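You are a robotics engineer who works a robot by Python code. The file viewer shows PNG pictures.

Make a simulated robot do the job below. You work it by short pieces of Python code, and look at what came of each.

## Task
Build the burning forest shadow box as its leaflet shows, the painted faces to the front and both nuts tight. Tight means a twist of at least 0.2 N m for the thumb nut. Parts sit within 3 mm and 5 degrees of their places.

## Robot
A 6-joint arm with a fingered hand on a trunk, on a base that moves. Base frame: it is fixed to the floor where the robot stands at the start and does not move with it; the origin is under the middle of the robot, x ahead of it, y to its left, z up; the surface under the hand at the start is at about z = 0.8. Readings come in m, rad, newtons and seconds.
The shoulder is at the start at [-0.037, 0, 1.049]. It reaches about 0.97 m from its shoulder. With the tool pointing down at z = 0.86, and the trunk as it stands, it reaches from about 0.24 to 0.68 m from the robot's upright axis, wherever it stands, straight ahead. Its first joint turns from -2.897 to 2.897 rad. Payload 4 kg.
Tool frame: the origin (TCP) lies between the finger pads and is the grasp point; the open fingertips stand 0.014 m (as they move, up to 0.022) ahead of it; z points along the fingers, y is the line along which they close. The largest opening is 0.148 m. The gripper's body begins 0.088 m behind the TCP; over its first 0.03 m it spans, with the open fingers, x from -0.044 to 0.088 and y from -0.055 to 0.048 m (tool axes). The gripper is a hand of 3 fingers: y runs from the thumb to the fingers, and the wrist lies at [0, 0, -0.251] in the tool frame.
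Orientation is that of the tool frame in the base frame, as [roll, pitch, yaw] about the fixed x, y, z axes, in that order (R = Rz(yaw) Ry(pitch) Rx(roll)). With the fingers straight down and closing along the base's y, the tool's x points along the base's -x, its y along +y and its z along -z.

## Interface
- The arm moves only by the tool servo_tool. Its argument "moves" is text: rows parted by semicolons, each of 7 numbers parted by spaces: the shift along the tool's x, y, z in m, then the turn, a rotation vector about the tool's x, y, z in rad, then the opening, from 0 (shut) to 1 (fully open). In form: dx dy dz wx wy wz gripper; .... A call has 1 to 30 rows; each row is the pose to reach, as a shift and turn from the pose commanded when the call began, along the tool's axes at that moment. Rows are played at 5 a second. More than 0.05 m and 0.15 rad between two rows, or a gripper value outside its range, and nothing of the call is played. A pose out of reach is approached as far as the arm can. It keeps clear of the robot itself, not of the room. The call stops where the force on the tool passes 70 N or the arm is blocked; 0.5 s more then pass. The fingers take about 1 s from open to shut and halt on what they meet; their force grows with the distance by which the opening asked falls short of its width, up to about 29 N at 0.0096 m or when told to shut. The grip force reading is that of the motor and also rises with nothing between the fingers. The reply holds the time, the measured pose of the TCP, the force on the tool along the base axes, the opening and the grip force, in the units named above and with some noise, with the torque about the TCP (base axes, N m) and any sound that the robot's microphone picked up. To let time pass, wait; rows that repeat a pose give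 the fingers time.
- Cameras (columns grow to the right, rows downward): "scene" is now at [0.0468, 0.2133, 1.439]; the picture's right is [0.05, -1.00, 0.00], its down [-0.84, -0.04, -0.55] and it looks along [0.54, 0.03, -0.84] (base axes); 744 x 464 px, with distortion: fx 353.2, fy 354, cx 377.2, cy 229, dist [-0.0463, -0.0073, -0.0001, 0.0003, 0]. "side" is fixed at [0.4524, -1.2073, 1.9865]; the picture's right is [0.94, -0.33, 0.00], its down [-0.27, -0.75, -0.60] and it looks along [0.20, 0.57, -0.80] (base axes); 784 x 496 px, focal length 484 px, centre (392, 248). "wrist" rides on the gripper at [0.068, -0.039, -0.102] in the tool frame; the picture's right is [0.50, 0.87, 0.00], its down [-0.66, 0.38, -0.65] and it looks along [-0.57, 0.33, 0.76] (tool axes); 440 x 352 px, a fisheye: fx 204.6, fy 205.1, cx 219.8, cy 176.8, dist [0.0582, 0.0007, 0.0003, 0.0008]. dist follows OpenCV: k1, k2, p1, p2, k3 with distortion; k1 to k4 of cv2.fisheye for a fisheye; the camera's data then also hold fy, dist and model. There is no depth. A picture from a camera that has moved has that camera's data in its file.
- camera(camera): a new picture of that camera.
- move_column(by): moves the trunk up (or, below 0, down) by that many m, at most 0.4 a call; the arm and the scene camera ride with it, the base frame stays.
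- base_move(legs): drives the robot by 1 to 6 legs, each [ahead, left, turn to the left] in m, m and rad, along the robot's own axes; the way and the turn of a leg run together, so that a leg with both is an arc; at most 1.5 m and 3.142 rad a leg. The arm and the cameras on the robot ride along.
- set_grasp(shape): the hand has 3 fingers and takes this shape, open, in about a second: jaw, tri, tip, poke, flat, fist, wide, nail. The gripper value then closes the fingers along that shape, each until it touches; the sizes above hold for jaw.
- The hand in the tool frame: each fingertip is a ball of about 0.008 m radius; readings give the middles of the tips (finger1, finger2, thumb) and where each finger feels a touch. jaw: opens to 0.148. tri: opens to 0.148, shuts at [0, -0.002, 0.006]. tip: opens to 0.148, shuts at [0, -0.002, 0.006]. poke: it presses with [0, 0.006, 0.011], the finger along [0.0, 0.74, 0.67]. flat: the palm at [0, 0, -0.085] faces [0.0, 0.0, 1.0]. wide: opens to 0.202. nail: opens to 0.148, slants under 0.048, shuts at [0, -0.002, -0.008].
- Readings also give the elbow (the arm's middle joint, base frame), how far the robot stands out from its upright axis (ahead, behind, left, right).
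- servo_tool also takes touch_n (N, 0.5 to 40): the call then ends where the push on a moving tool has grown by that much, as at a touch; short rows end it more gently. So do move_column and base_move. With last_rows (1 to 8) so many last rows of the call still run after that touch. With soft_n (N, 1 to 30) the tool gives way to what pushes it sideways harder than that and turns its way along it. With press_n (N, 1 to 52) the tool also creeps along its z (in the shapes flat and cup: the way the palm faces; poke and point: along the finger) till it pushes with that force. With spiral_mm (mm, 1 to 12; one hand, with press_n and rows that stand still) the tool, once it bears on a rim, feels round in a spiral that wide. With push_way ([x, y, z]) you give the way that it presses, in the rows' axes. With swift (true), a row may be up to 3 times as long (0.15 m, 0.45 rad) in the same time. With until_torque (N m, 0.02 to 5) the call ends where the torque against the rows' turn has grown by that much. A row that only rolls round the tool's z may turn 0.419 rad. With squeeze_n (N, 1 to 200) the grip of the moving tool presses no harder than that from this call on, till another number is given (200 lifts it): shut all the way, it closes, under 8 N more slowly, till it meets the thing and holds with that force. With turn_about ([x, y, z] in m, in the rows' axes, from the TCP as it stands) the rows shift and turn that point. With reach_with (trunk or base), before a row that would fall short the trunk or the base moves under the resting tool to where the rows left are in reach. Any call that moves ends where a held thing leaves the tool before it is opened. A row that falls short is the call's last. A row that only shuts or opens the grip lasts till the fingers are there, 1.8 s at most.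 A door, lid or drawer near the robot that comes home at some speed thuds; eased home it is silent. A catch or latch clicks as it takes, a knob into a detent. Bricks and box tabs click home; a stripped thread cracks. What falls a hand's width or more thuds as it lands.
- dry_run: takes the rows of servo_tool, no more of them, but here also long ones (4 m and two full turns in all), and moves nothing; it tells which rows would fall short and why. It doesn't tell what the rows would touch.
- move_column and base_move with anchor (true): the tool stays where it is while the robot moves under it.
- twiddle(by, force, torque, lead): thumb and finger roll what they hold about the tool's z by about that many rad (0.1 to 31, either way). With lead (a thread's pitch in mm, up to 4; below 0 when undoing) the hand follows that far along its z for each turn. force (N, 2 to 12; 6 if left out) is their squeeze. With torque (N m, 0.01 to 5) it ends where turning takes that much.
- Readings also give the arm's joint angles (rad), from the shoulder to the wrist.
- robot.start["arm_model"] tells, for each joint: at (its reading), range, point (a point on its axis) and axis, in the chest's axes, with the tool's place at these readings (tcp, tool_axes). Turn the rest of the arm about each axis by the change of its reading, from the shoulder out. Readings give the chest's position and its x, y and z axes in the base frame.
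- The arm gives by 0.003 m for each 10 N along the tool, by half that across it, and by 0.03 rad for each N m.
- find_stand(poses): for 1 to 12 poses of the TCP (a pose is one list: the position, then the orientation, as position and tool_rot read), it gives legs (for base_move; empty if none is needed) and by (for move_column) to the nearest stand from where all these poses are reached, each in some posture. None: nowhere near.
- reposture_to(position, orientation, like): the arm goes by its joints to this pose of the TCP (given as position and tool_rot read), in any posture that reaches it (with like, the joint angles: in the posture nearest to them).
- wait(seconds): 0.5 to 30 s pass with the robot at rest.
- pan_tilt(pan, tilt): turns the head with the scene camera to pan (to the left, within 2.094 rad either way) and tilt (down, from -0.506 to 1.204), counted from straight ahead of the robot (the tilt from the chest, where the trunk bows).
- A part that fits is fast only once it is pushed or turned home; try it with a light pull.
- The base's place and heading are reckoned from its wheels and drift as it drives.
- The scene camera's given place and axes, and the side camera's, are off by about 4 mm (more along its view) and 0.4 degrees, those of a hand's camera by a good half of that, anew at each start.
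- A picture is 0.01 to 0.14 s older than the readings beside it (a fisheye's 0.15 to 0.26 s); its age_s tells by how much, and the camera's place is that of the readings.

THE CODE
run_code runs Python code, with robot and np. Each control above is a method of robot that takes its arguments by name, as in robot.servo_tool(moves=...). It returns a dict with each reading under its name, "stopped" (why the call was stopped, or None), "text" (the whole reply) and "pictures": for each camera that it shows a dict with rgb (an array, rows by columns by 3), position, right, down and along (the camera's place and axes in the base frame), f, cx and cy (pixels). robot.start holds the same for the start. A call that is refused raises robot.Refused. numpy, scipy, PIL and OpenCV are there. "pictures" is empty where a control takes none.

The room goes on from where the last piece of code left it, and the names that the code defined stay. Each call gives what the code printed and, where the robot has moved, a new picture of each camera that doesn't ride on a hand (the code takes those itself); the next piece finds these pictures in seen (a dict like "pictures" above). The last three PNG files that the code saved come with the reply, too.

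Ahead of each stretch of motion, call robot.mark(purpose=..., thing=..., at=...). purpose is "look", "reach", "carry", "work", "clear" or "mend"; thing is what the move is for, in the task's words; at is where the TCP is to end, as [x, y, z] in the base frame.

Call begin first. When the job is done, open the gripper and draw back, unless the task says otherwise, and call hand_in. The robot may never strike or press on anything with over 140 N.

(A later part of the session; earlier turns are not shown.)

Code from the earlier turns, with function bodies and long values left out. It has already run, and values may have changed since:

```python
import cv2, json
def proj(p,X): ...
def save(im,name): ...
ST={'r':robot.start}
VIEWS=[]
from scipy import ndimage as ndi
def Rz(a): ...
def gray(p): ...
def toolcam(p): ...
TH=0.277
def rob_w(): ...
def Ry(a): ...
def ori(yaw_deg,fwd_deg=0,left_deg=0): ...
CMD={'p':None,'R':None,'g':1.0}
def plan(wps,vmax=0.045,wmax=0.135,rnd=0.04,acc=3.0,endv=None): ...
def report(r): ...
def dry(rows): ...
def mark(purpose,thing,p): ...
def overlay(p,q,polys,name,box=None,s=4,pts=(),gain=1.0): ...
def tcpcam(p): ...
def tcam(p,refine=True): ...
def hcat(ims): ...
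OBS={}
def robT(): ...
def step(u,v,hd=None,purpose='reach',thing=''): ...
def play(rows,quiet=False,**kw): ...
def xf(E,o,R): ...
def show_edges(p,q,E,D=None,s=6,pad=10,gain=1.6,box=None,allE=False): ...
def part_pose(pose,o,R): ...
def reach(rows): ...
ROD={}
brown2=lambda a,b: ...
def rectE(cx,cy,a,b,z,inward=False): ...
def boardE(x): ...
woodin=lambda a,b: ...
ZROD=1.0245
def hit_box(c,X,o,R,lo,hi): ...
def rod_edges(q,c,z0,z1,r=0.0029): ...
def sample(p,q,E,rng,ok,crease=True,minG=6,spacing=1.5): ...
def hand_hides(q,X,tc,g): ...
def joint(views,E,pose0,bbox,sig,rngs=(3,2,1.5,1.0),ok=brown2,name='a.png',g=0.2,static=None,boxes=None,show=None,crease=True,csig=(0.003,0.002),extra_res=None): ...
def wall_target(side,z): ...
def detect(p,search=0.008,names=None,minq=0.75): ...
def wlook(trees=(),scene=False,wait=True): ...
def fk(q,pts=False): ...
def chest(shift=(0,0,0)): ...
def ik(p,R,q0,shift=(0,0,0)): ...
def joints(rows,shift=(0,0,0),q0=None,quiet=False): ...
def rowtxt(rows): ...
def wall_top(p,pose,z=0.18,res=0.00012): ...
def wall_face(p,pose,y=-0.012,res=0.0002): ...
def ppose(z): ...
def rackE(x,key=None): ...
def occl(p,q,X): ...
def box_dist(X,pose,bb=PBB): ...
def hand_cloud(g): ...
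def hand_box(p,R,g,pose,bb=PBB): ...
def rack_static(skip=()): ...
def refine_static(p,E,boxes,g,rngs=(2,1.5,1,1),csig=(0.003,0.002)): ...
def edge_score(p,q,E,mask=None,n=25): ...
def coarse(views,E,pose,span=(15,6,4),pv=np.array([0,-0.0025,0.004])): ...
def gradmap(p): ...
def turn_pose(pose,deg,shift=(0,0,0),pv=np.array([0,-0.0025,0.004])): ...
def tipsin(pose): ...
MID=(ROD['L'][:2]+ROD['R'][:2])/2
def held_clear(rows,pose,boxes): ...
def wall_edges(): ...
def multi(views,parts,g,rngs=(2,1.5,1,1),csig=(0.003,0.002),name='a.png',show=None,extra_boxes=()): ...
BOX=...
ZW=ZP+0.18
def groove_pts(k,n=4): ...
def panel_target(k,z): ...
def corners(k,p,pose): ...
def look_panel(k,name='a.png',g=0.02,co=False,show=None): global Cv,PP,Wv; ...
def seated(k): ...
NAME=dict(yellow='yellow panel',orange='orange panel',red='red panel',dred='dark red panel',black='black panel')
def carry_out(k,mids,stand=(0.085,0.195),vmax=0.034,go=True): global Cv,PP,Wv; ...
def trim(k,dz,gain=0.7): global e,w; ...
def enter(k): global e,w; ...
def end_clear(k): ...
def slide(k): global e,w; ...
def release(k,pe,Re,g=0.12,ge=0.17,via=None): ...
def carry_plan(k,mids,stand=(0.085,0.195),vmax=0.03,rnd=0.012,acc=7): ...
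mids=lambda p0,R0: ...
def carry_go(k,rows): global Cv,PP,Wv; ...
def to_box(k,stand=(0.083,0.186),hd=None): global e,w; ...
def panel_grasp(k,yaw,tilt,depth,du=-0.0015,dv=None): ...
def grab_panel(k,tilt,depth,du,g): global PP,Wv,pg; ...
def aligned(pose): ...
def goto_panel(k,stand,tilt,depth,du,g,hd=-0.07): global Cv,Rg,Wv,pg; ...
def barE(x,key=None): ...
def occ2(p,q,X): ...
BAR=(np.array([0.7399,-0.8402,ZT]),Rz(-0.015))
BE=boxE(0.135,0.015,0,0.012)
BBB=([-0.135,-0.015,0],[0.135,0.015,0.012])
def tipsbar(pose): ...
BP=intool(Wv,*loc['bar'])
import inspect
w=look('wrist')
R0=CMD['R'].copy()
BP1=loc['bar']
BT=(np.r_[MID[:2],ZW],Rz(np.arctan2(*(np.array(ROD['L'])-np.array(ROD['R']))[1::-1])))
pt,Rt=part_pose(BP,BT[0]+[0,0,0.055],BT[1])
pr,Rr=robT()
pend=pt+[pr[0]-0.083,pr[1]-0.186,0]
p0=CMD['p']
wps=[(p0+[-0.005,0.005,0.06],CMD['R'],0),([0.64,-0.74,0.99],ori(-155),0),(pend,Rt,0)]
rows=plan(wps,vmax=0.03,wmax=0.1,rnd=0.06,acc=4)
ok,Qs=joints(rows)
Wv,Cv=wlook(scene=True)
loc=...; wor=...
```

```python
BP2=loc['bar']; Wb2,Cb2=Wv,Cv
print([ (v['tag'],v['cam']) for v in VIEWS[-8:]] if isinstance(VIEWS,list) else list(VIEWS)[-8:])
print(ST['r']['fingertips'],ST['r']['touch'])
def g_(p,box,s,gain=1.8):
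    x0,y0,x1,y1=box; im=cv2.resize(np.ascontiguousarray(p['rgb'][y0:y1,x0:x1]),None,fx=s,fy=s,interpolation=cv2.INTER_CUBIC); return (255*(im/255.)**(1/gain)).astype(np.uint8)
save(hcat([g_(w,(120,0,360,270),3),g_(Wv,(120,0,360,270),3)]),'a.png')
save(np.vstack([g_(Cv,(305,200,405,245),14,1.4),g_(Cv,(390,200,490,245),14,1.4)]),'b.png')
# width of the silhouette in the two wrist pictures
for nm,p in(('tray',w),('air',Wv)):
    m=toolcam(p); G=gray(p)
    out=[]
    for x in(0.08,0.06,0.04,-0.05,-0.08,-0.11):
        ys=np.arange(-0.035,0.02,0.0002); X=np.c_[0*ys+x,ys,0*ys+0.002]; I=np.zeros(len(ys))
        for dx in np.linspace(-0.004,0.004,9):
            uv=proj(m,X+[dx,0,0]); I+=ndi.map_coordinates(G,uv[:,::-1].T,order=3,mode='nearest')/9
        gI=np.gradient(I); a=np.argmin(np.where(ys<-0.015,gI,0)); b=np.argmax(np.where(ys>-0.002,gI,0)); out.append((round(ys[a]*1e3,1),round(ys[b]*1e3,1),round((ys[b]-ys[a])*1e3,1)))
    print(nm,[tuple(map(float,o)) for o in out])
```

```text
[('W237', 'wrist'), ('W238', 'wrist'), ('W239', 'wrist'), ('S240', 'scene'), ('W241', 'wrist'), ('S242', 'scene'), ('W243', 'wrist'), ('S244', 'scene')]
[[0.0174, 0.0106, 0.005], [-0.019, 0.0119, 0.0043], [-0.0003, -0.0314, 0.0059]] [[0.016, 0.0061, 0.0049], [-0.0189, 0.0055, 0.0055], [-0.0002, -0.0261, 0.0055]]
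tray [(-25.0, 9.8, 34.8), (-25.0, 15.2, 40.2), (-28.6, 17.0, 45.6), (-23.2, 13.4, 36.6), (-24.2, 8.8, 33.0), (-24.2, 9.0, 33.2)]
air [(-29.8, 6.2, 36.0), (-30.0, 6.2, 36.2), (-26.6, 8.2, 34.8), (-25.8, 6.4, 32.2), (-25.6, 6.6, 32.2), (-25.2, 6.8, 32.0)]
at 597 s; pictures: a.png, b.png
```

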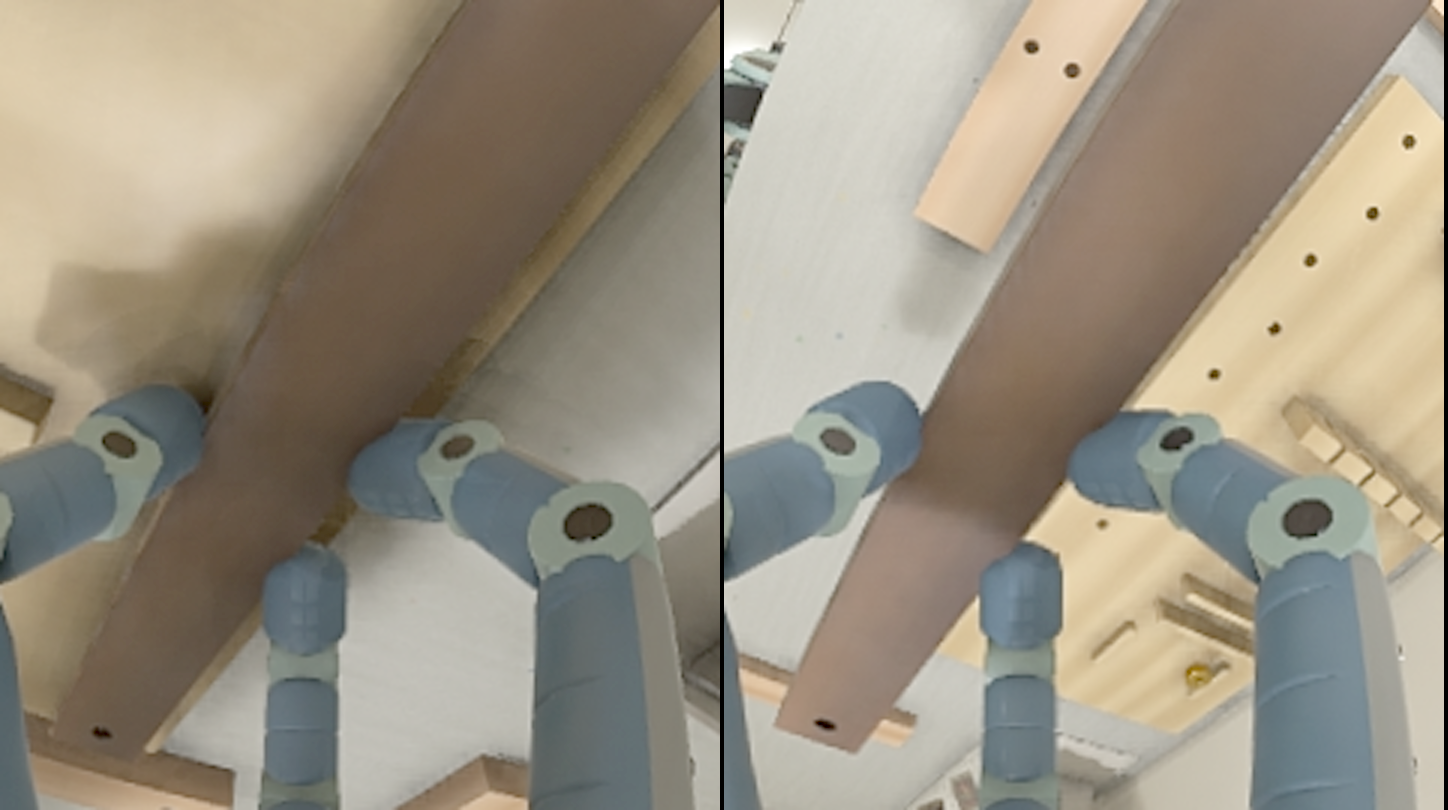

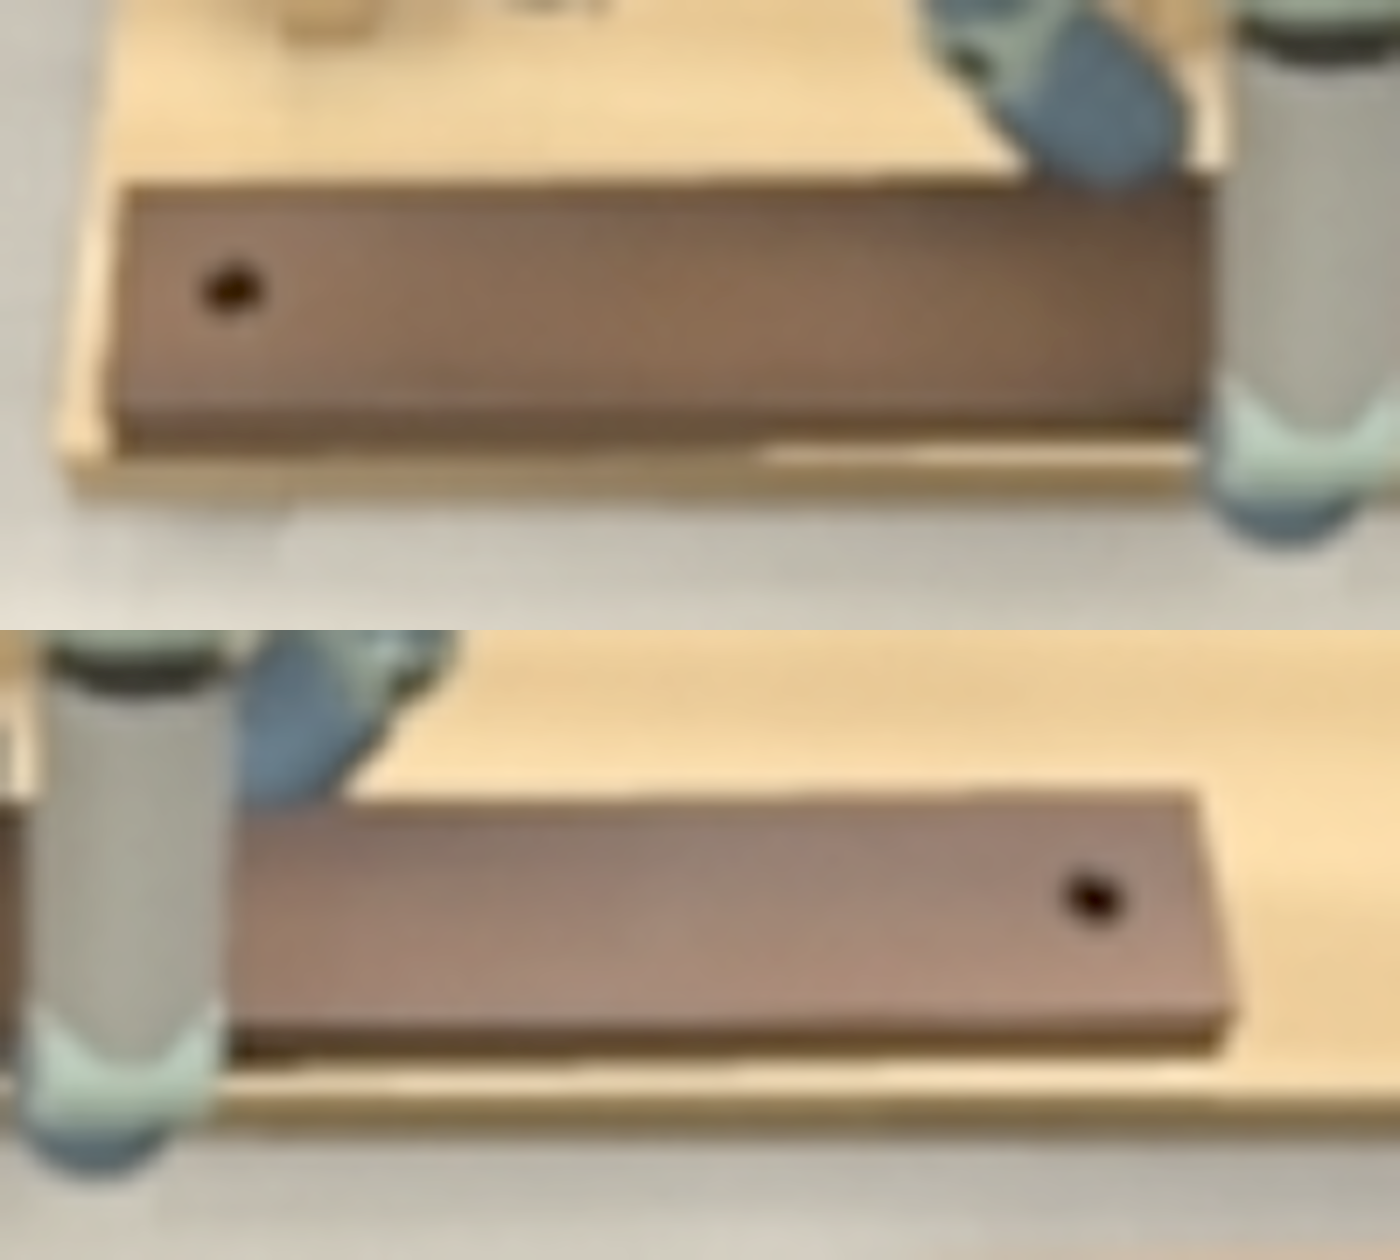

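```python
ims=[]
for p in (w,VIEWS[-4],Wv):
    m=toolcam(p); xs=np.arange(0.11,-0.145,-0.00016); ys=np.arange(-0.036,0.018,0.00016)
    gx,gy=np.meshgrid(xs,ys); uv=proj(m,np.stack([gx,gy,0*gx+0.002],-1)).astype(np.float32)
    im=cv2.remap(p['rgb'],uv[...,0],uv[...,1],cv2.INTER_CUBIC); im=(255*(im/255.)**(1/1.6)).astype(np.uint8)
    for y in np.arange(-0.035,0.016,0.005):
        r_=int((y+0.036)/0.00016); cv2.line(im,(0,r_),(14,r_),(255,0,0)); cv2.putText(im,'%.0f'%(y*1e3),(16,r_+4),0,.4,(255,0,0)); cv2.line(im,(1580,r_),(1594,r_),(255,0,0))
    ims.append(im)
save(np.vstack(ims),'a.png')
```

```text
at 597 s; pictures: a.png
```

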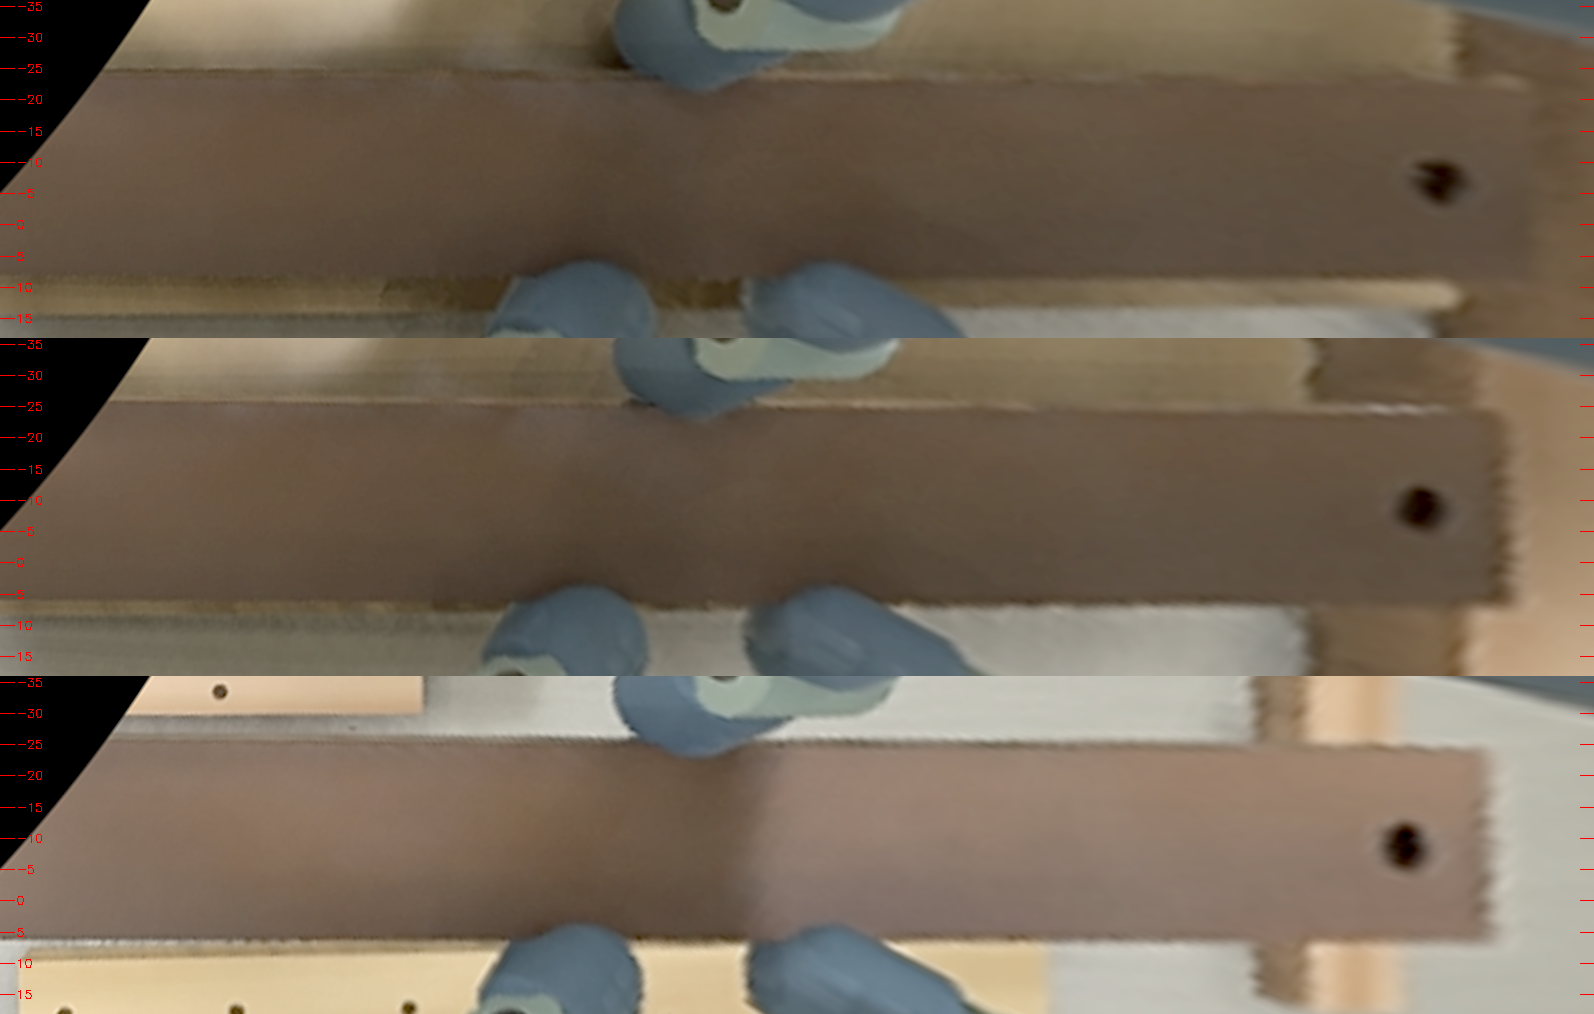

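```python
print(rob_w()[1]-TH, CMD['p'])
c=step(0.083,0.186,None,'carry','top bar')
Wv,Cv=wlook(scene=True); report(ST['r']); print(robT(),rob_w()[1]-TH)
BP3=(np.array([0,-0.009,0.0135]),Ry(np.radians(1.5))@BP[1])
loc,wor=multi([Wv,Cv],{**BOX,'bar':dict(E=BE,pose=BP3,sig=[0.001,0.001,0.002,0.01,0.02,0.01],bb=BBB,hand=True)},0.26,rngs=(3,2,1.5,1,1),show=[((60,0,400,300),3),((270,120,490,350),4)],name='a.png')
print(loc['bar'],wor['bar'])
```

```text
-0.05445233717051104 [ 0.4809 -0.5022  1.0684]
drive [-0.054  0.875] 0.0 stopped None [0.0773, 0.2028, 0.06] clock 604.9
stand 21 [-0.0039 -0.0151  0.1343] n 15 med 0.09 max 0.26 robot uv [0.0976 0.176 ] hd -0.0827
t605.4 meas [0.485  0.3488 1.071 ] d-cmd(mm) [-8.9 -4.7  2.6] rot(mrad) [ 6.  1. -4.] F [0.1 0.5 0.1] M [0.   0.04 0.  ] open 0.0383 gf 8.2 
    mean force: [0.07, -0.24, -0.74]
    touch: [[0.0161, 0.006, 0.0048], [-0.0193, 0.0061, 0.0044], [0.0, -0.0256, 0.0069]]
t606.0 meas [0.485  0.3489 1.071 ] d-cmd(mm) [-8.9 -4.6  2.6] rot(mrad) [ 6.  1. -4.] F [-0.1 -0.1 -0.7] M [ 0.01 -0.03 -0.02] open 0.0383 gf 8.0 
    mean force: [-0.08, -0.09, -0.64]
    touch: [[0.0162, 0.0061, 0.0048], [-0.0189, 0.0059, 0.0051], [-0.0002, -0.0261, 0.0056]]
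(array([0.0976, 0.1761, 0.    ]), array([[ 0.9966,  0.0826,  0.    ],
       [-0.0826,  0.9966,  0.    ],
       [ 0.    ,  0.    ,  1.    ]])) -0.08270724989839379
multi w:wL 36 0.07 w:wR 22 0.13 w:yellow 182 0.16 w:red 102 0.10 w:dred 164 0.11 w:black 201 0.09 w:bar 352 0.15 s:board 103 0.25 s:wL 129 0.21 s:wR 124 0.18 s:rods 11 0.22 s:orange 48 0.20 s:red 150 0.24 s:dred 155 0.16 s:black 159 0.14 s:bar 277 0.25
    wL [ 0.3 -0.6 -0.1] [ 0.   -0.   -0.01]
    wR [0.  0.  0.1] [ 0.   -0.    0.08]
    yellow [-0.3 -0.  -0.1] [-0.01 -0.    0.16]
    orange [-0.1 -0.  -0. ] [ 0.   -0.   -0.06]
    red [-0.  -0.   0.4] [-0.   -0.    0.05]
    dred [0.3 0.  0.3] [0.   0.   0.09]
    black [ 0.6  0.  -0. ] [0.01 0.   0.06]
    bar [ 1.8 -1.  -0.9] [-0.39  0.03 -0.31]
(array([ 0.0017, -0.0099,  0.0127]), array([[ 0.9995, -0.0111, -0.0281],
       [-0.0114, -0.9999, -0.0081],
       [-0.028 ,  0.0085, -0.9996]])) (array([0.4756, 0.3525, 1.055 ]), array([[ 0.0116, -0.9999, -0.0109],
       [ 0.9994,  0.0119, -0.032 ],
       [ 0.0322, -0.0105,  0.9994]]))
at 606 s; pictures: scene, side, a.png
```

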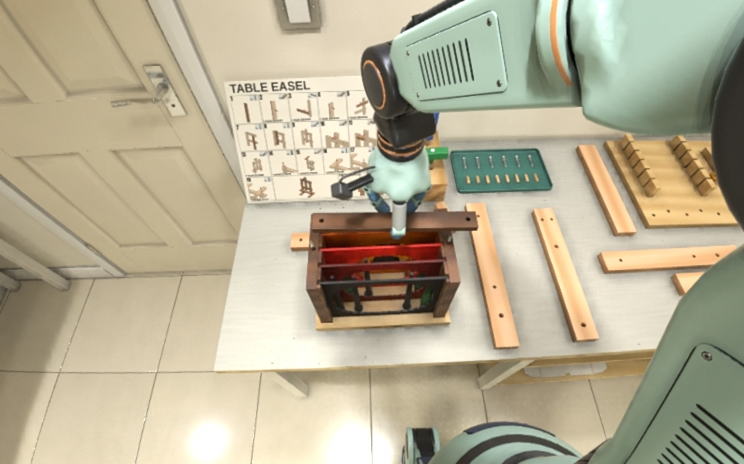

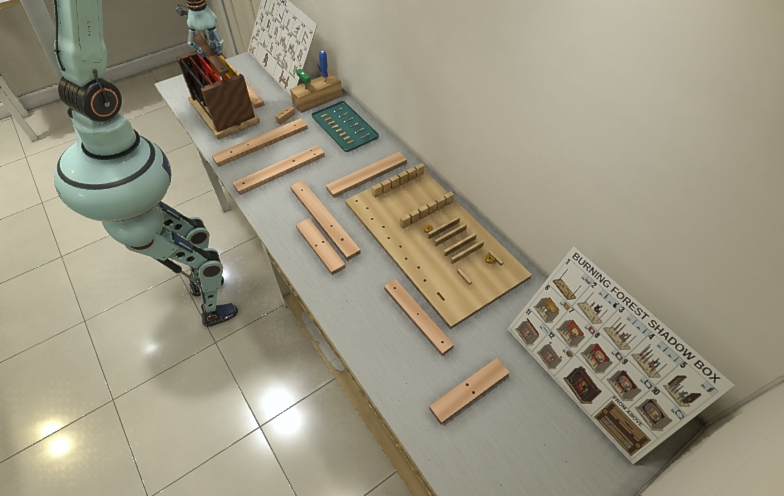

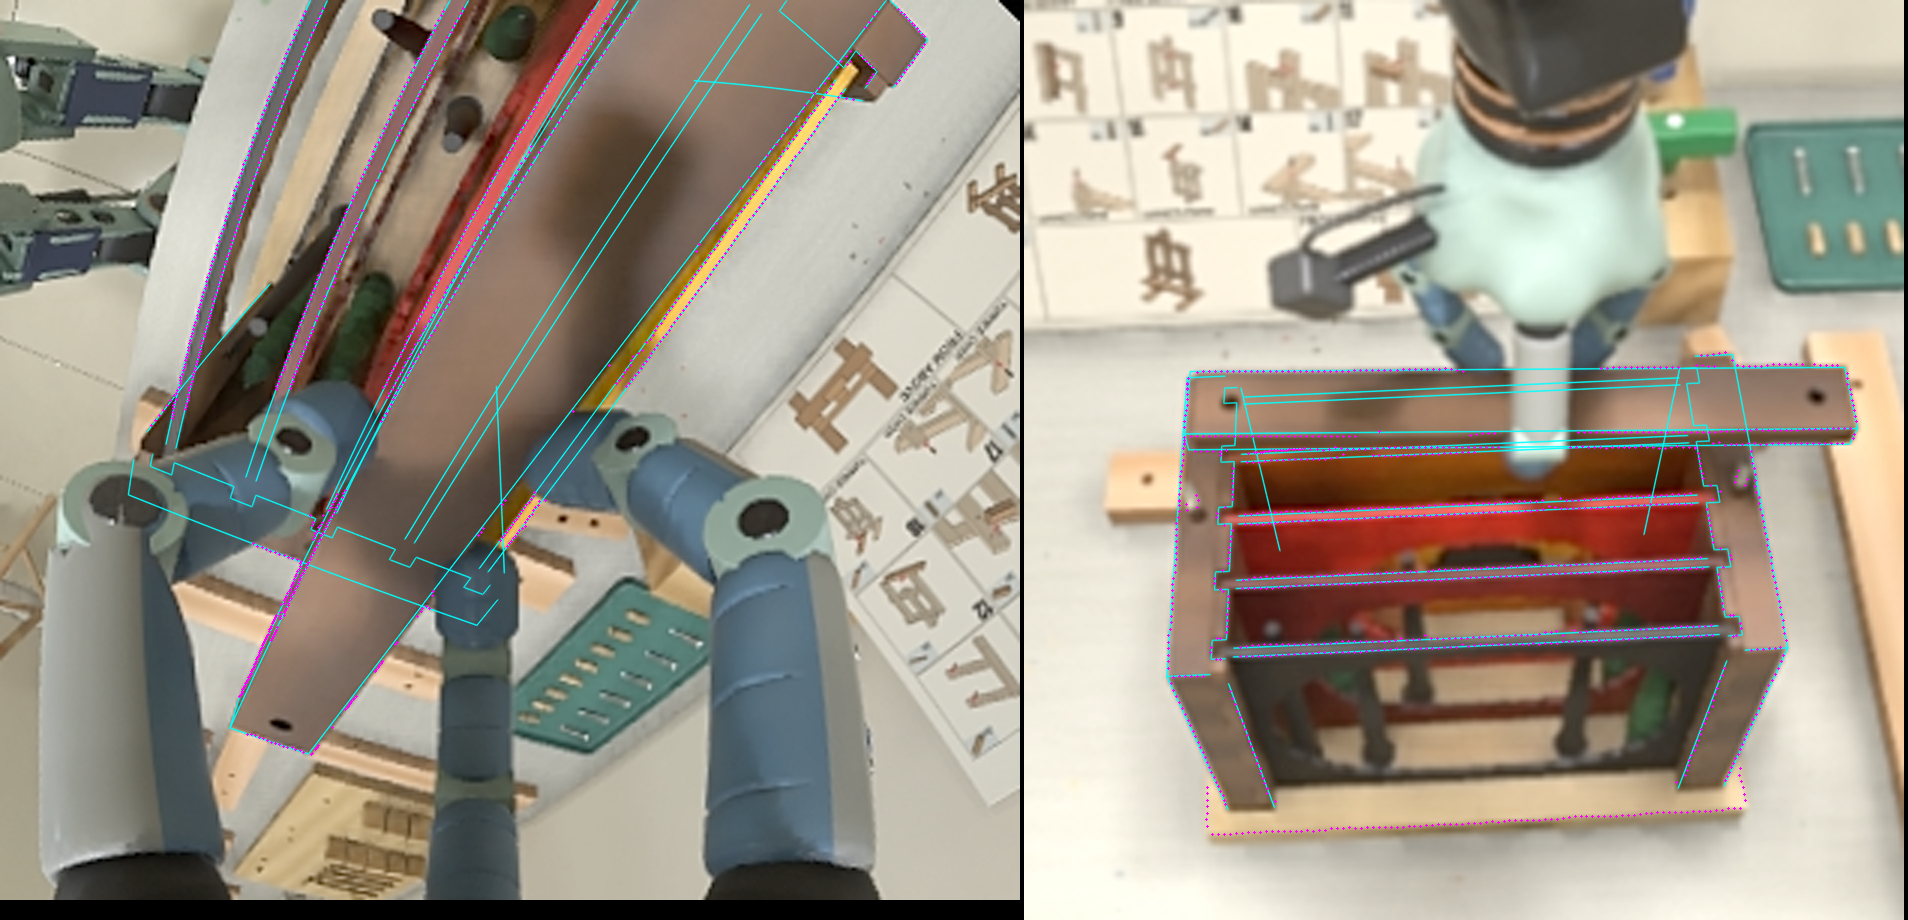

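```python
src=inspect.getsource(multi); print(src[2300:])
def darkc(p,uv0,rad=4.5,it=3):
    G=p['rgb'].astype(float).mean(2); H,W=G.shape; yy,xx=np.mgrid[:H,:W]; c=np.array(uv0,float)
    m=np.hypot(xx-c[0],yy-c[1])<rad; Gs=ndi.gaussian_filter(G,1.0); i=np.where(m,Gs,999).argmin(); c=np.array([xx.flat[i],yy.flat[i]],float)
    for k in range(it):
        r=np.hypot(xx-c[0],yy-c[1]); ring=(r>rad-0.5)&(r<rad+1.0); A=np.c_[np.ones(ring.sum()),xx[ring]-c[0],yy[ring]-c[1]]; co=np.linalg.lstsq(A,G[ring],rcond=None)[0]
        m=r<rad-0.5; wv=np.clip(1-G[m]/(co[0]+co[1]*(xx[m]-c[0])+co[2]*(yy[m]-c[1]))-0.08,0,1); c=np.array([(wv*xx[m]).sum(),(wv*yy[m]).sum()])/wv.sum()
    return c
HL=np.array([[0.12,0,0.012],[-0.12,0,0.012]])
for W_,C_ in((Wb2,Cb2),(Wv,Cv)):
    print(darkc(W_,(153.5,241),5.5),darkc(C_,(321.3,220.3)),darkc(C_,(467.8,218.9)))
q=tcam(Cv); ims=[]
for k in 'LR':
    X=np.r_[ROD[k],ZROD]; u=proj(q,X); print(k,u); b=(int(u[0])-14,int(u[1])-14,int(u[0])+14,int(u[1])+14)
    t=np.linspace(0,2*np.pi,24); circ=lambda z,r:np.c_[X[0]+r*np.cos(t),X[1]+r*np.sin(t),0*t+z]
    ims+=[overlay(Cv,q,[],None,b,14,(),1.2),overlay(Cv,q,[circ(ZROD,0.003),circ(ZW,0.0035)],None,b,14,(),1.2)]
save(hcat(ims),'a.png')
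```

```text
f p.get('obs'):
                    e=(proj(q,T(np.array([LM[m]['X'] for m in p['obs']])))-np.array(list(p['obs'].values()))).ravel()/(0.3 if p['cam']=='wrist' else 0.15); R.append(np.sign(e)*np.sqrt(np.log1p(e*e/4)*4))
            return np.concatenate(R+[z/sg])
        x=least_squares(f,x,x_scale=sg,max_nfev=12).x
    qs,loc,wor,tc=state(x)
    print('multi',' '.join('%s:%s %d %.2f'%(views[d[0]]['cam'][0],d[1],len(d[2]),np.median(abs(d[5]))) for d in D))
    for k in names: z=x[6*names.index(k):][:6]; print('   ',k,(z[:3]*1000).round(1),np.degrees(z[3:]).round(2))
    if name:
        ims=[]
        for i,(p,q) in enumerate(zip(views,qs)):
            box,s=show[i]; im=show_edges(p,q,np.concatenate([xf(P['E'],*wor[k]) for k,P in parts.items() if P.get('draw',True) and not callable(P['E'])]),None,s=s,box=box,gain=1.3)
            for d in D:
                if d[0]==i:
                    for u in d[3]+d[4]*d[5][:,None]: cv2.circle(im,tuple(map(int,((u-box[:2]+.5)*s-.5).round())),1,(255,0,255),-1)
            ims.append(im)
        save(hcat(ims),name)
    return loc,wor

[153.3103 241.1448] [321.1461 220.2114] [467.6503 218.7416]
[153.2843 241.1473] [321.0703 220.217 ] [467.5842 218.7657]
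Traceback (most recent call last):
  File "code184", line 14, in <module>
    X=np.r_[ROD[k],ZROD]; u=proj(q,X); print(k,u); b=(int(u[0])-14,int(u[1])-14,int(u[0])+14,int(u[1])+14)
                            ~~~~^^^^^
  File "code2", line 9, in proj
    X=np.asarray(X,float); sh=X.shape[:-1]; X=X.reshape(-1,3)
                                              ~~~~~~~~~^^^^^^
ValueError: cannot reshape array of size 5 into shape (3)
at 606 s; pictures: none, as the robot has not moved
```

```python
print(ROD)
RODT={k:np.r_[np.array(ROD[k])[:2],ZROD] for k in 'LR'}
def rodview(C_,name='a.png'):
    q=tcam(C_); ims=[]
    for k in 'LR':
        X=RODT[k]; u=proj(q,X); b=(int(u[0])-14,int(u[1])-14,int(u[0])+14,int(u[1])+14)
        t=np.linspace(0,2*np.pi,24); circ=lambda z,r:np.c_[X[0]+r*np.cos(t),X[1]+r*np.sin(t),0*t+z]
        ims+=[overlay(C_,q,[],None,b,14,(),1.2),overlay(C_,q,[circ(ZROD,0.003),circ(ZW,0.0035)],None,b,14,(),1.2)]
    save(hcat(ims),name)
rodview(Cv)
# multi with point observations
s2=src.replace("def multi(","def multi2(").replace("extra_boxes=()):","extra_boxes=(),pts=()):").replace("            return np.concatenate(R+[z/sg])","            for i,k,X,uv,s_ in pts: R.append((proj(qs[i],wor[k][0]+wor[k][1]@X)-uv)/s_)\n            return np.concatenate(R+[z/sg])").replace("    if name:\n","    if pts: print('    pts',[(proj(qs[i],wor[k][0]+wor[k][1]@X)-uv).round(2).tolist() for i,k,X,uv,s_ in pts])\n    if name:\n")
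exec(s2)
def barpts(W_,C_,pose):
    a,Rt=tcpcam(W_); X=a+(pose[0]+HL@pose[1].T)@Rt.T; P=[(0,'bar',HL[1],darkc(W_,proj(tcam(W_),X[1]),5.5),0.15)]
    for j in(0,1): P.append((1,'bar',HL[j],darkc(C_,proj(tcam(C_),X[j])),0.08))
    return P
BP3=(np.array([0,-0.0095,0.013]),loc['bar'][1])
l2,w2=multi2([Wb2,Cb2],{'bar':dict(E=BE,pose=BP3,sig=[0.002,0.002,0.003,0.02,0.02,0.01],bb=BBB,hand=True)},0.26,rngs=(2,1.5,1,1),name=None,pts=barpts(Wb2,Cb2,BP3)); print(l2['bar'])
l2,w2=multi2([Wv,Cv],{**BOX,'bar':dict(E=BE,pose=BP3,sig=[0.002,0.002,0.003,0.02,0.02,0.01],bb=BBB,hand=True)},0.26,rngs=(1.5,1.2,1,1),show=[((60,0,400,300),3),((270,120,490,350),4)],name='b.png',pts=barpts(Wv,Cv,BP3)); print(l2['bar'],w2['bar'])
print(Wv['dp']*1e3,Cv['dp']*1e3)
```

```text
{'R': array([0.4672, 0.2544, 1.0239, 0.0027]), 'L': array([0.4648, 0.4944, 1.0233, 0.0029])}
multi w:bar 437 0.40 s:bar 289 0.20
    bar [ 0.7 -0.3 -0.2] [-1.14  0.19 -0.3 ]
    pts [[-0.04, 0.06], [0.0, 0.01], [0.05, 0.05]]
(array([ 0.0006, -0.0096,  0.0129]), array([[ 0.9994, -0.0163, -0.0316],
       [-0.0172, -0.9995, -0.0279],
       [-0.0311,  0.0285, -0.9991]]))
multi w:wL 36 0.09 w:wR 23 0.13 w:rods 5 0.26 w:yellow 182 0.16 w:red 138 0.14 w:dred 160 0.11 w:black 200 0.09 w:bar 388 0.42 s:board 103 0.30 s:wL 136 0.16 s:wR 123 0.17 s:rods 10 0.26 s:orange 46 0.18 s:red 150 0.23 s:dred 155 0.17 s:black 158 0.17 s:bar 289 0.21
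    wL [ 0.5 -0.5 -0.1] [ 0.    0.   -0.21]
    wR [ 0.2 -0.2 -0.1] [ 0.   -0.    0.14]
    yellow [-0.2 -0.  -0.1] [-0.01 -0.    0.14]
    orange [0.1 0.  0. ] [ 0.01  0.   -0.07]
    red [0.2 0.  0.3] [-0.    0.    0.03]
    dred [0.5 0.  0. ] [0.   0.   0.08]
    black [ 0.8  0.  -0.3] [0.01 0.   0.07]
    bar [0.2 0.4 0.2] [-3.83 -0.03 -0.08]
    pts [[0.1, -0.01], [-0.13, 0.1], [0.11, 0.03]]
(array([ 0.0002, -0.0086,  0.0138]), array([[ 0.9995, -0.0125, -0.0276],
       [-0.0145, -0.9971, -0.0748],
       [-0.0266,  0.0752, -0.9968]])) (array([0.4773, 0.3509, 1.0537]), array([[ 0.0087, -0.9971, -0.0754],
       [ 0.9995,  0.011 , -0.0307],
       [ 0.0315, -0.0751,  0.9967]]))
[ 3.1977 -3.609   1.7574  0.1191  1.5659 -0.1326] [-0.0134  0.6095 -0.4535  0.0541 -0.4437  0.5671]
at 606 s; pictures: a.png, b.png
```

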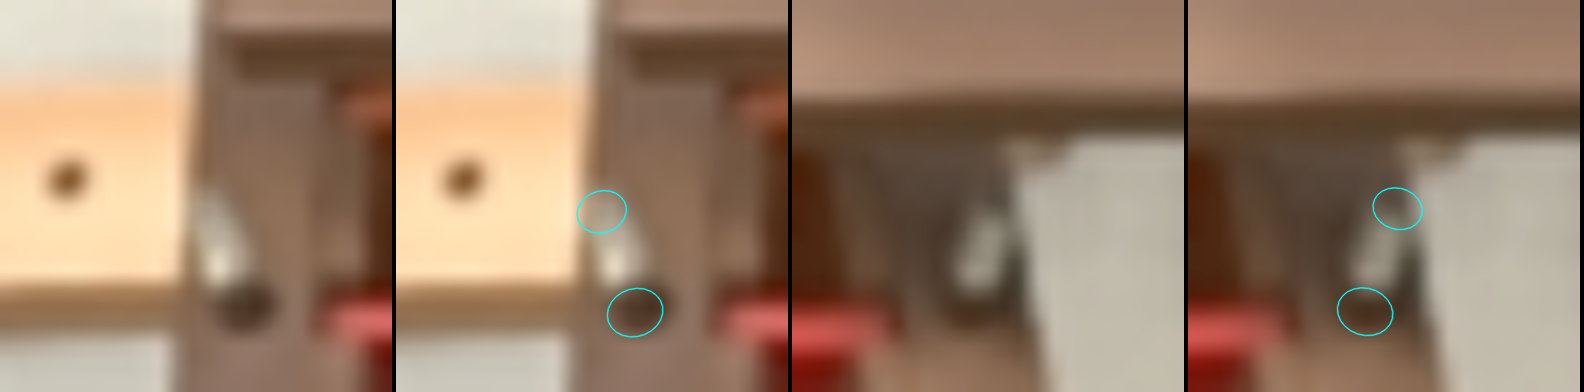

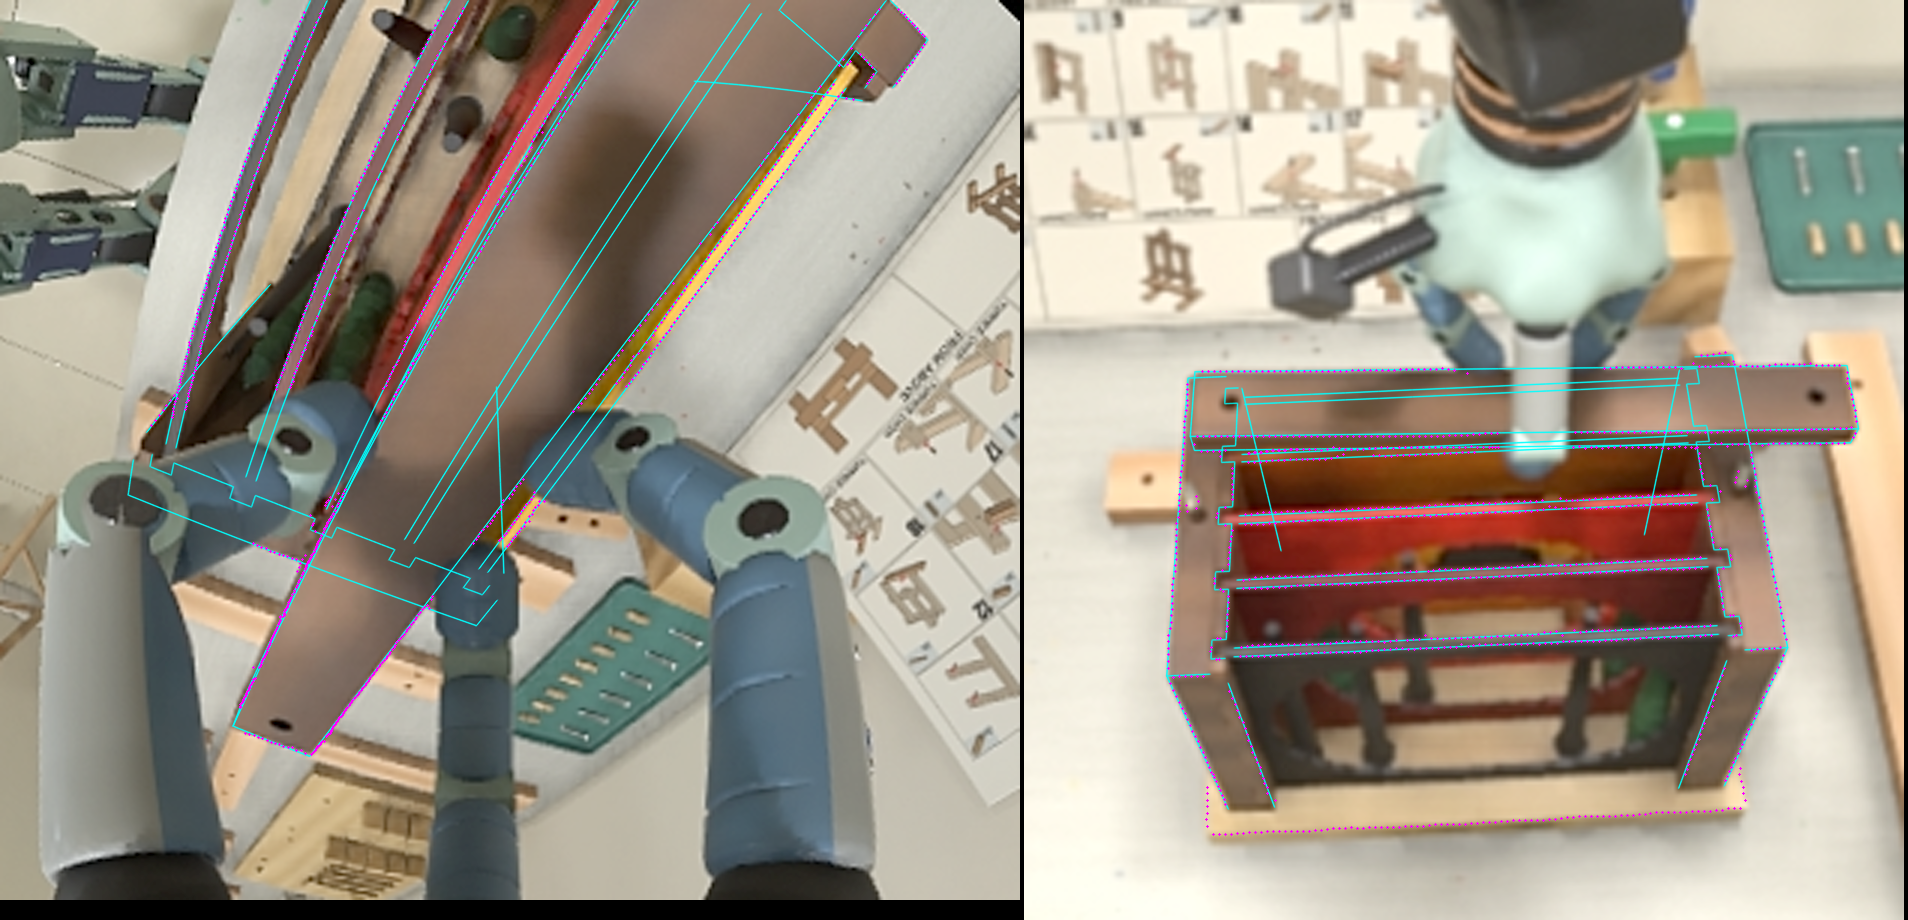

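```python
def prof(p,x0,x1,y0,y1,z=0.001):
    m=toolcam(p); ys=np.arange(y0,y1,0.00005); xs=np.arange(x0,x1,0.0003); gx,gy=np.meshgrid(xs,ys); best=None
    for sl in np.arange(-0.03,0.03,0.001):
        uv=proj(m,np.stack([gx,gy+sl*(gx-xs.mean()),0*gx+z],-1)).astype(np.float32); I=cv2.remap(p['rgb'].astype(np.float32),uv[...,0],uv[...,1],cv2.INTER_CUBIC).mean(1)
        sc=(np.diff(I,axis=0)**2).sum()
        if best is None or sc>best[0]: best=(sc,sl,I)
    return ys,best[2],best[1]
def plot(curves,W=520,H=300,title=''):
    im=np.full((H,W,3),255,np.uint8); ys=curves[0]; I=curves[1]; lo,hi=I.min(),I.max()
    for t in np.arange(np.ceil(ys[0]*1e3),ys[-1]*1e3): c=int((t*1e-3-ys[0])/(ys[-1]-ys[0])*W); cv2.line(im,(c,0),(c,H),(220,220,220)); cv2.putText(im,'%d'%t,(c-10,H-4),0,.4,(0,0,0))
    for k,col in enumerate([(255,0,0),(0,160,0),(0,0,255)]):
        P=np.c_[(ys-ys[0])/(ys[-1]-ys[0])*W,H-20-(I[:,k]-lo)/(hi-lo)*(H-40)]; cv2.polylines(im,[(P*16).astype(np.int32)],False,col,1,cv2.LINE_AA,4)
    cv2.putText(im,title,(5,14),0,.5,(0,0,0)); return im
R_=[]
for nm,p in(('tray',w),('lift',VIEWS[[v['tag'] for v in VIEWS].index('W241')]),('air',Wb2),('box',Wv)):
    row=[]
    for (x0,x1,y0,y1) in((0.055,0.085,-0.0295,-0.019),(0.02,0.04,-0.0295,-0.019),(0.055,0.085,0.002,0.0125)):
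        ys,I,sl=prof(p,x0,x1,y0,y1); row.append(plot((ys,I),title='%s x%.3f sl %.3f'%(nm,(x0+x1)/2,sl),H=260))
    R_.append(hcat(row))
save(np.vstack(R_),'a.png'); print(toolcam(Wv)['position'])
```

```text
[ 0.0705 -0.0387 -0.1013]
at 606 s; pictures: a.png
```

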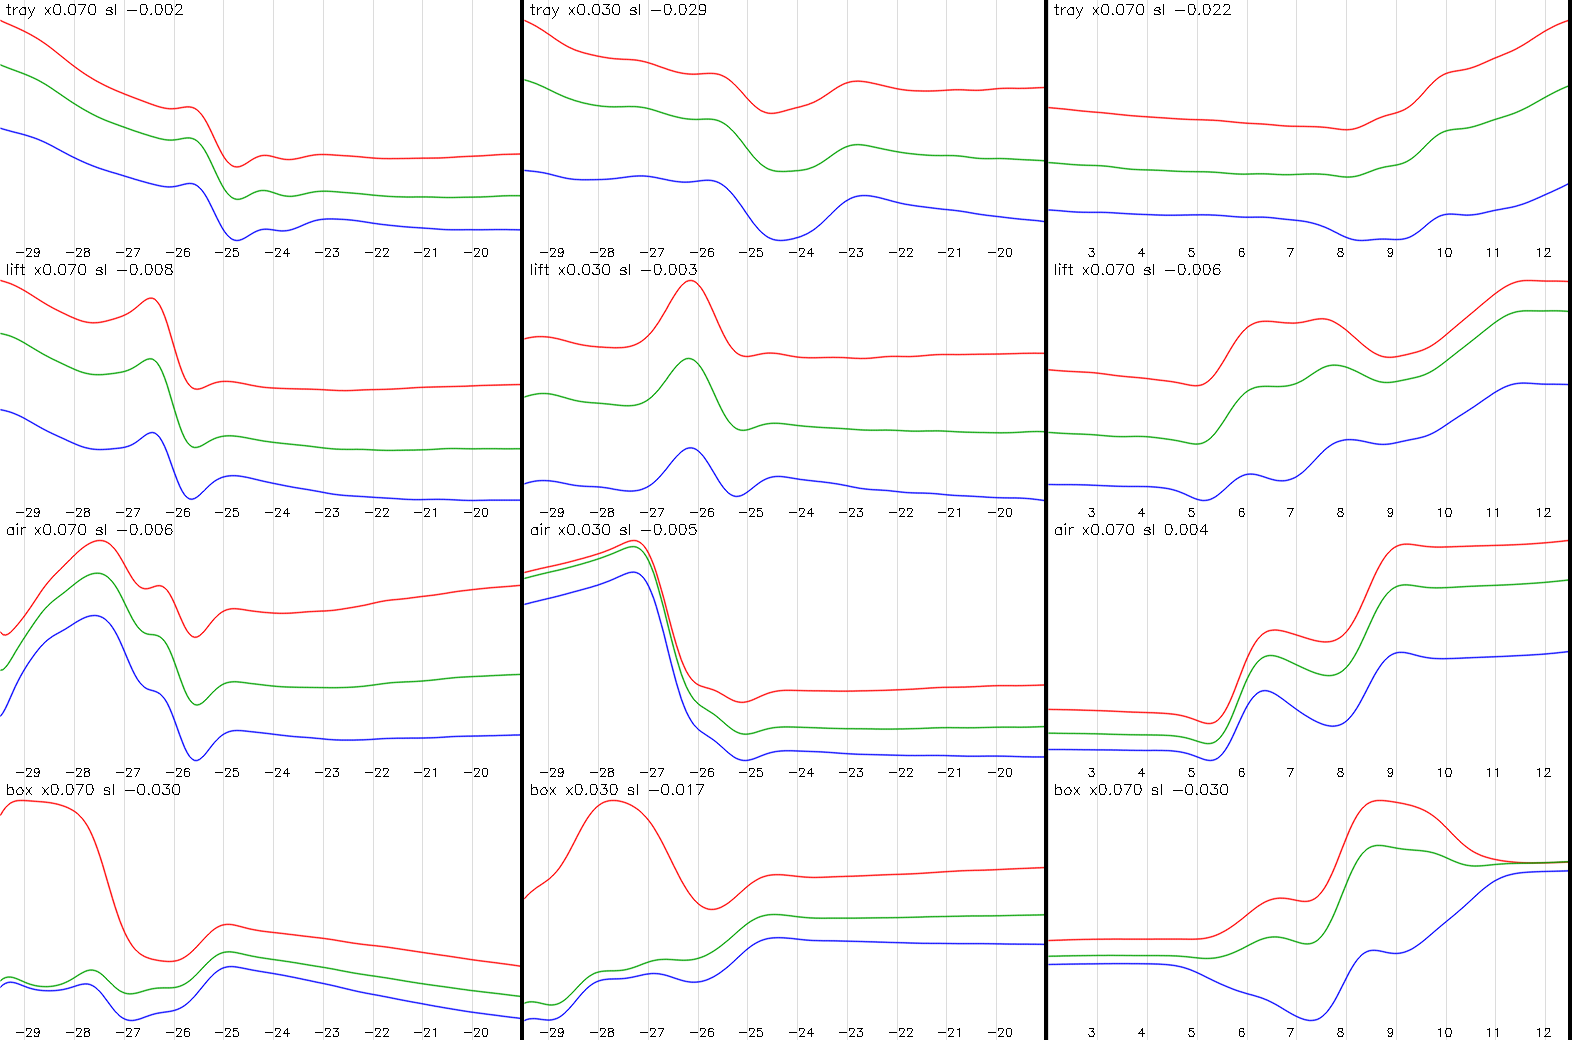

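```python
cand=[]
for p in VIEWS[:[v['tag'] for v in VIEWS].index('W239')]:
    if p['cam']=='side': continue
    try: q=tcam(p)
    except Exception: continue
    X=BAR[0]+np.array([[-0.12,0,0.012],[0,0,0.012]])@BAR[1].T; uv=proj(q,X); H,W=p['rgb'].shape[:2]
    d=np.linalg.norm(X[1]-q['position'])
    if ((uv>10)&(uv<[W-10,H-10])).all() and (X[1]-q['position'])@q['along']>0 and d<(0.5 if p['cam']=='wrist' else 1.05): cand.append((p['tag'],round(d,2),(q['position']-X[1]).round(2).tolist()))
print(cand)
VT={v['tag']:v for v in VIEWS}
ims=[]
for t in [c_[0] for c_ in cand if c_[0][0]=='W'][-4:]:
    p=VT[t]; ims.append(show_edges(p,tcam(p),xf(BE,*BAR),None,s=2,box=(0,0,440,352),gain=1.5))
save(np.vstack([hcat(ims[:2]),hcat(ims[2:])]),'a.png')
```

```text
[('W8', np.float64(0.4), [-0.19, 0.23, 0.28]), ('W10', np.float64(0.34), [-0.19, 0.23, 0.16]), ('W11', np.float64(0.34), [-0.19, 0.23, 0.16]), ('W12', np.float64(0.36), [-0.19, 0.23, 0.2]), ('W22', np.float64(0.39), [-0.18, 0.14, 0.31]), ('W23', np.float64(0.25), [-0.14, 0.14, 0.15]), ('W24', np.float64(0.27), [-0.14, 0.14, 0.19]), ('W61', np.float64(0.48), [-0.19, 0.34, 0.27]), ('W62', np.float64(0.46), [-0.19, 0.34, 0.24]), ('W63', np.float64(0.47), [-0.19, 0.34, 0.26]), ('W68', np.float64(0.42), [-0.18, 0.27, 0.28]), ('W69', np.float64(0.4), [-0.18, 0.27, 0.24]), ('W70', np.float64(0.42), [-0.18, 0.27, 0.27]), ('W75', np.float64(0.4), [-0.15, 0.24, 0.28]), ('W76', np.float64(0.36), [-0.15, 0.24, 0.21]), ('W77', np.float64(0.37), [-0.15, 0.24, 0.24]), ('W81', np.float64(0.37), [-0.19, 0.16, 0.27]), ('W82', np.float64(0.34), [-0.19, 0.16, 0.23]), ('W83', np.float64(0.37), [-0.19, 0.16, 0.27]), ('S88', np.float64(1.03), [-0.59, 0.45, 0.71]), ('W89', np.float64(0.44), [0.1, 0.27, 0.34]), ('W90', np.float64(0.39), [0.1, 0.26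, 0.26]), ('W91', np.float64(0.41), [0.1, 0.26, 0.3]), ('S92', np.float64(1.03), [-0.59, 0.45, 0.71]), ('W93', np.float64(0.4), [0.1, 0.26, 0.29]), ('W94', np.float64(0.38), [0.1, 0.26, 0.26]), ('W95', np.float64(0.41), [0.1, 0.26, 0.3]), ('S96', np.float64(1.03), [-0.59, 0.45, 0.71]), ('S110', np.float64(1.0), [-0.6, 0.37, 0.71]), ('W111', np.float64(0.37), [0.1, 0.18, 0.3]), ('S112', np.float64(1.0), [-0.6, 0.37, 0.71]), ('W113', np.float64(0.33), [0.1, 0.18, 0.25]), ('W114', np.float64(0.33), [0.09, 0.18, 0.25]), ('W115', np.float64(0.36), [0.09, 0.18, 0.3]), ('S116', np.float64(1.0), [-0.6, 0.37, 0.71]), ('S136', np.float64(1.05), [-0.59, 0.49, 0.71]), ('S138', np.float64(1.05), [-0.59, 0.49, 0.71]), ('S142', np.float64(1.05), [-0.59, 0.49, 0.71]), ('S144', np.float64(1.05), [-0.59, 0.49, 0.71]), ('S234', np.float64(1.0), [-0.6, 0.36, 0.71]), ('W235', np.float64(0.15), [0.07, 0.03, 0.13]), ('S236', np.float64(1.0), [-0.6, 0.36, 0.71]), ('W237', np.float64(0.13), [0.07, 0.03, 0.1]), ('W238', np.float64(0.13), [0.07, 0.03, 0.1])]
at 606 s; pictures: a.png
```

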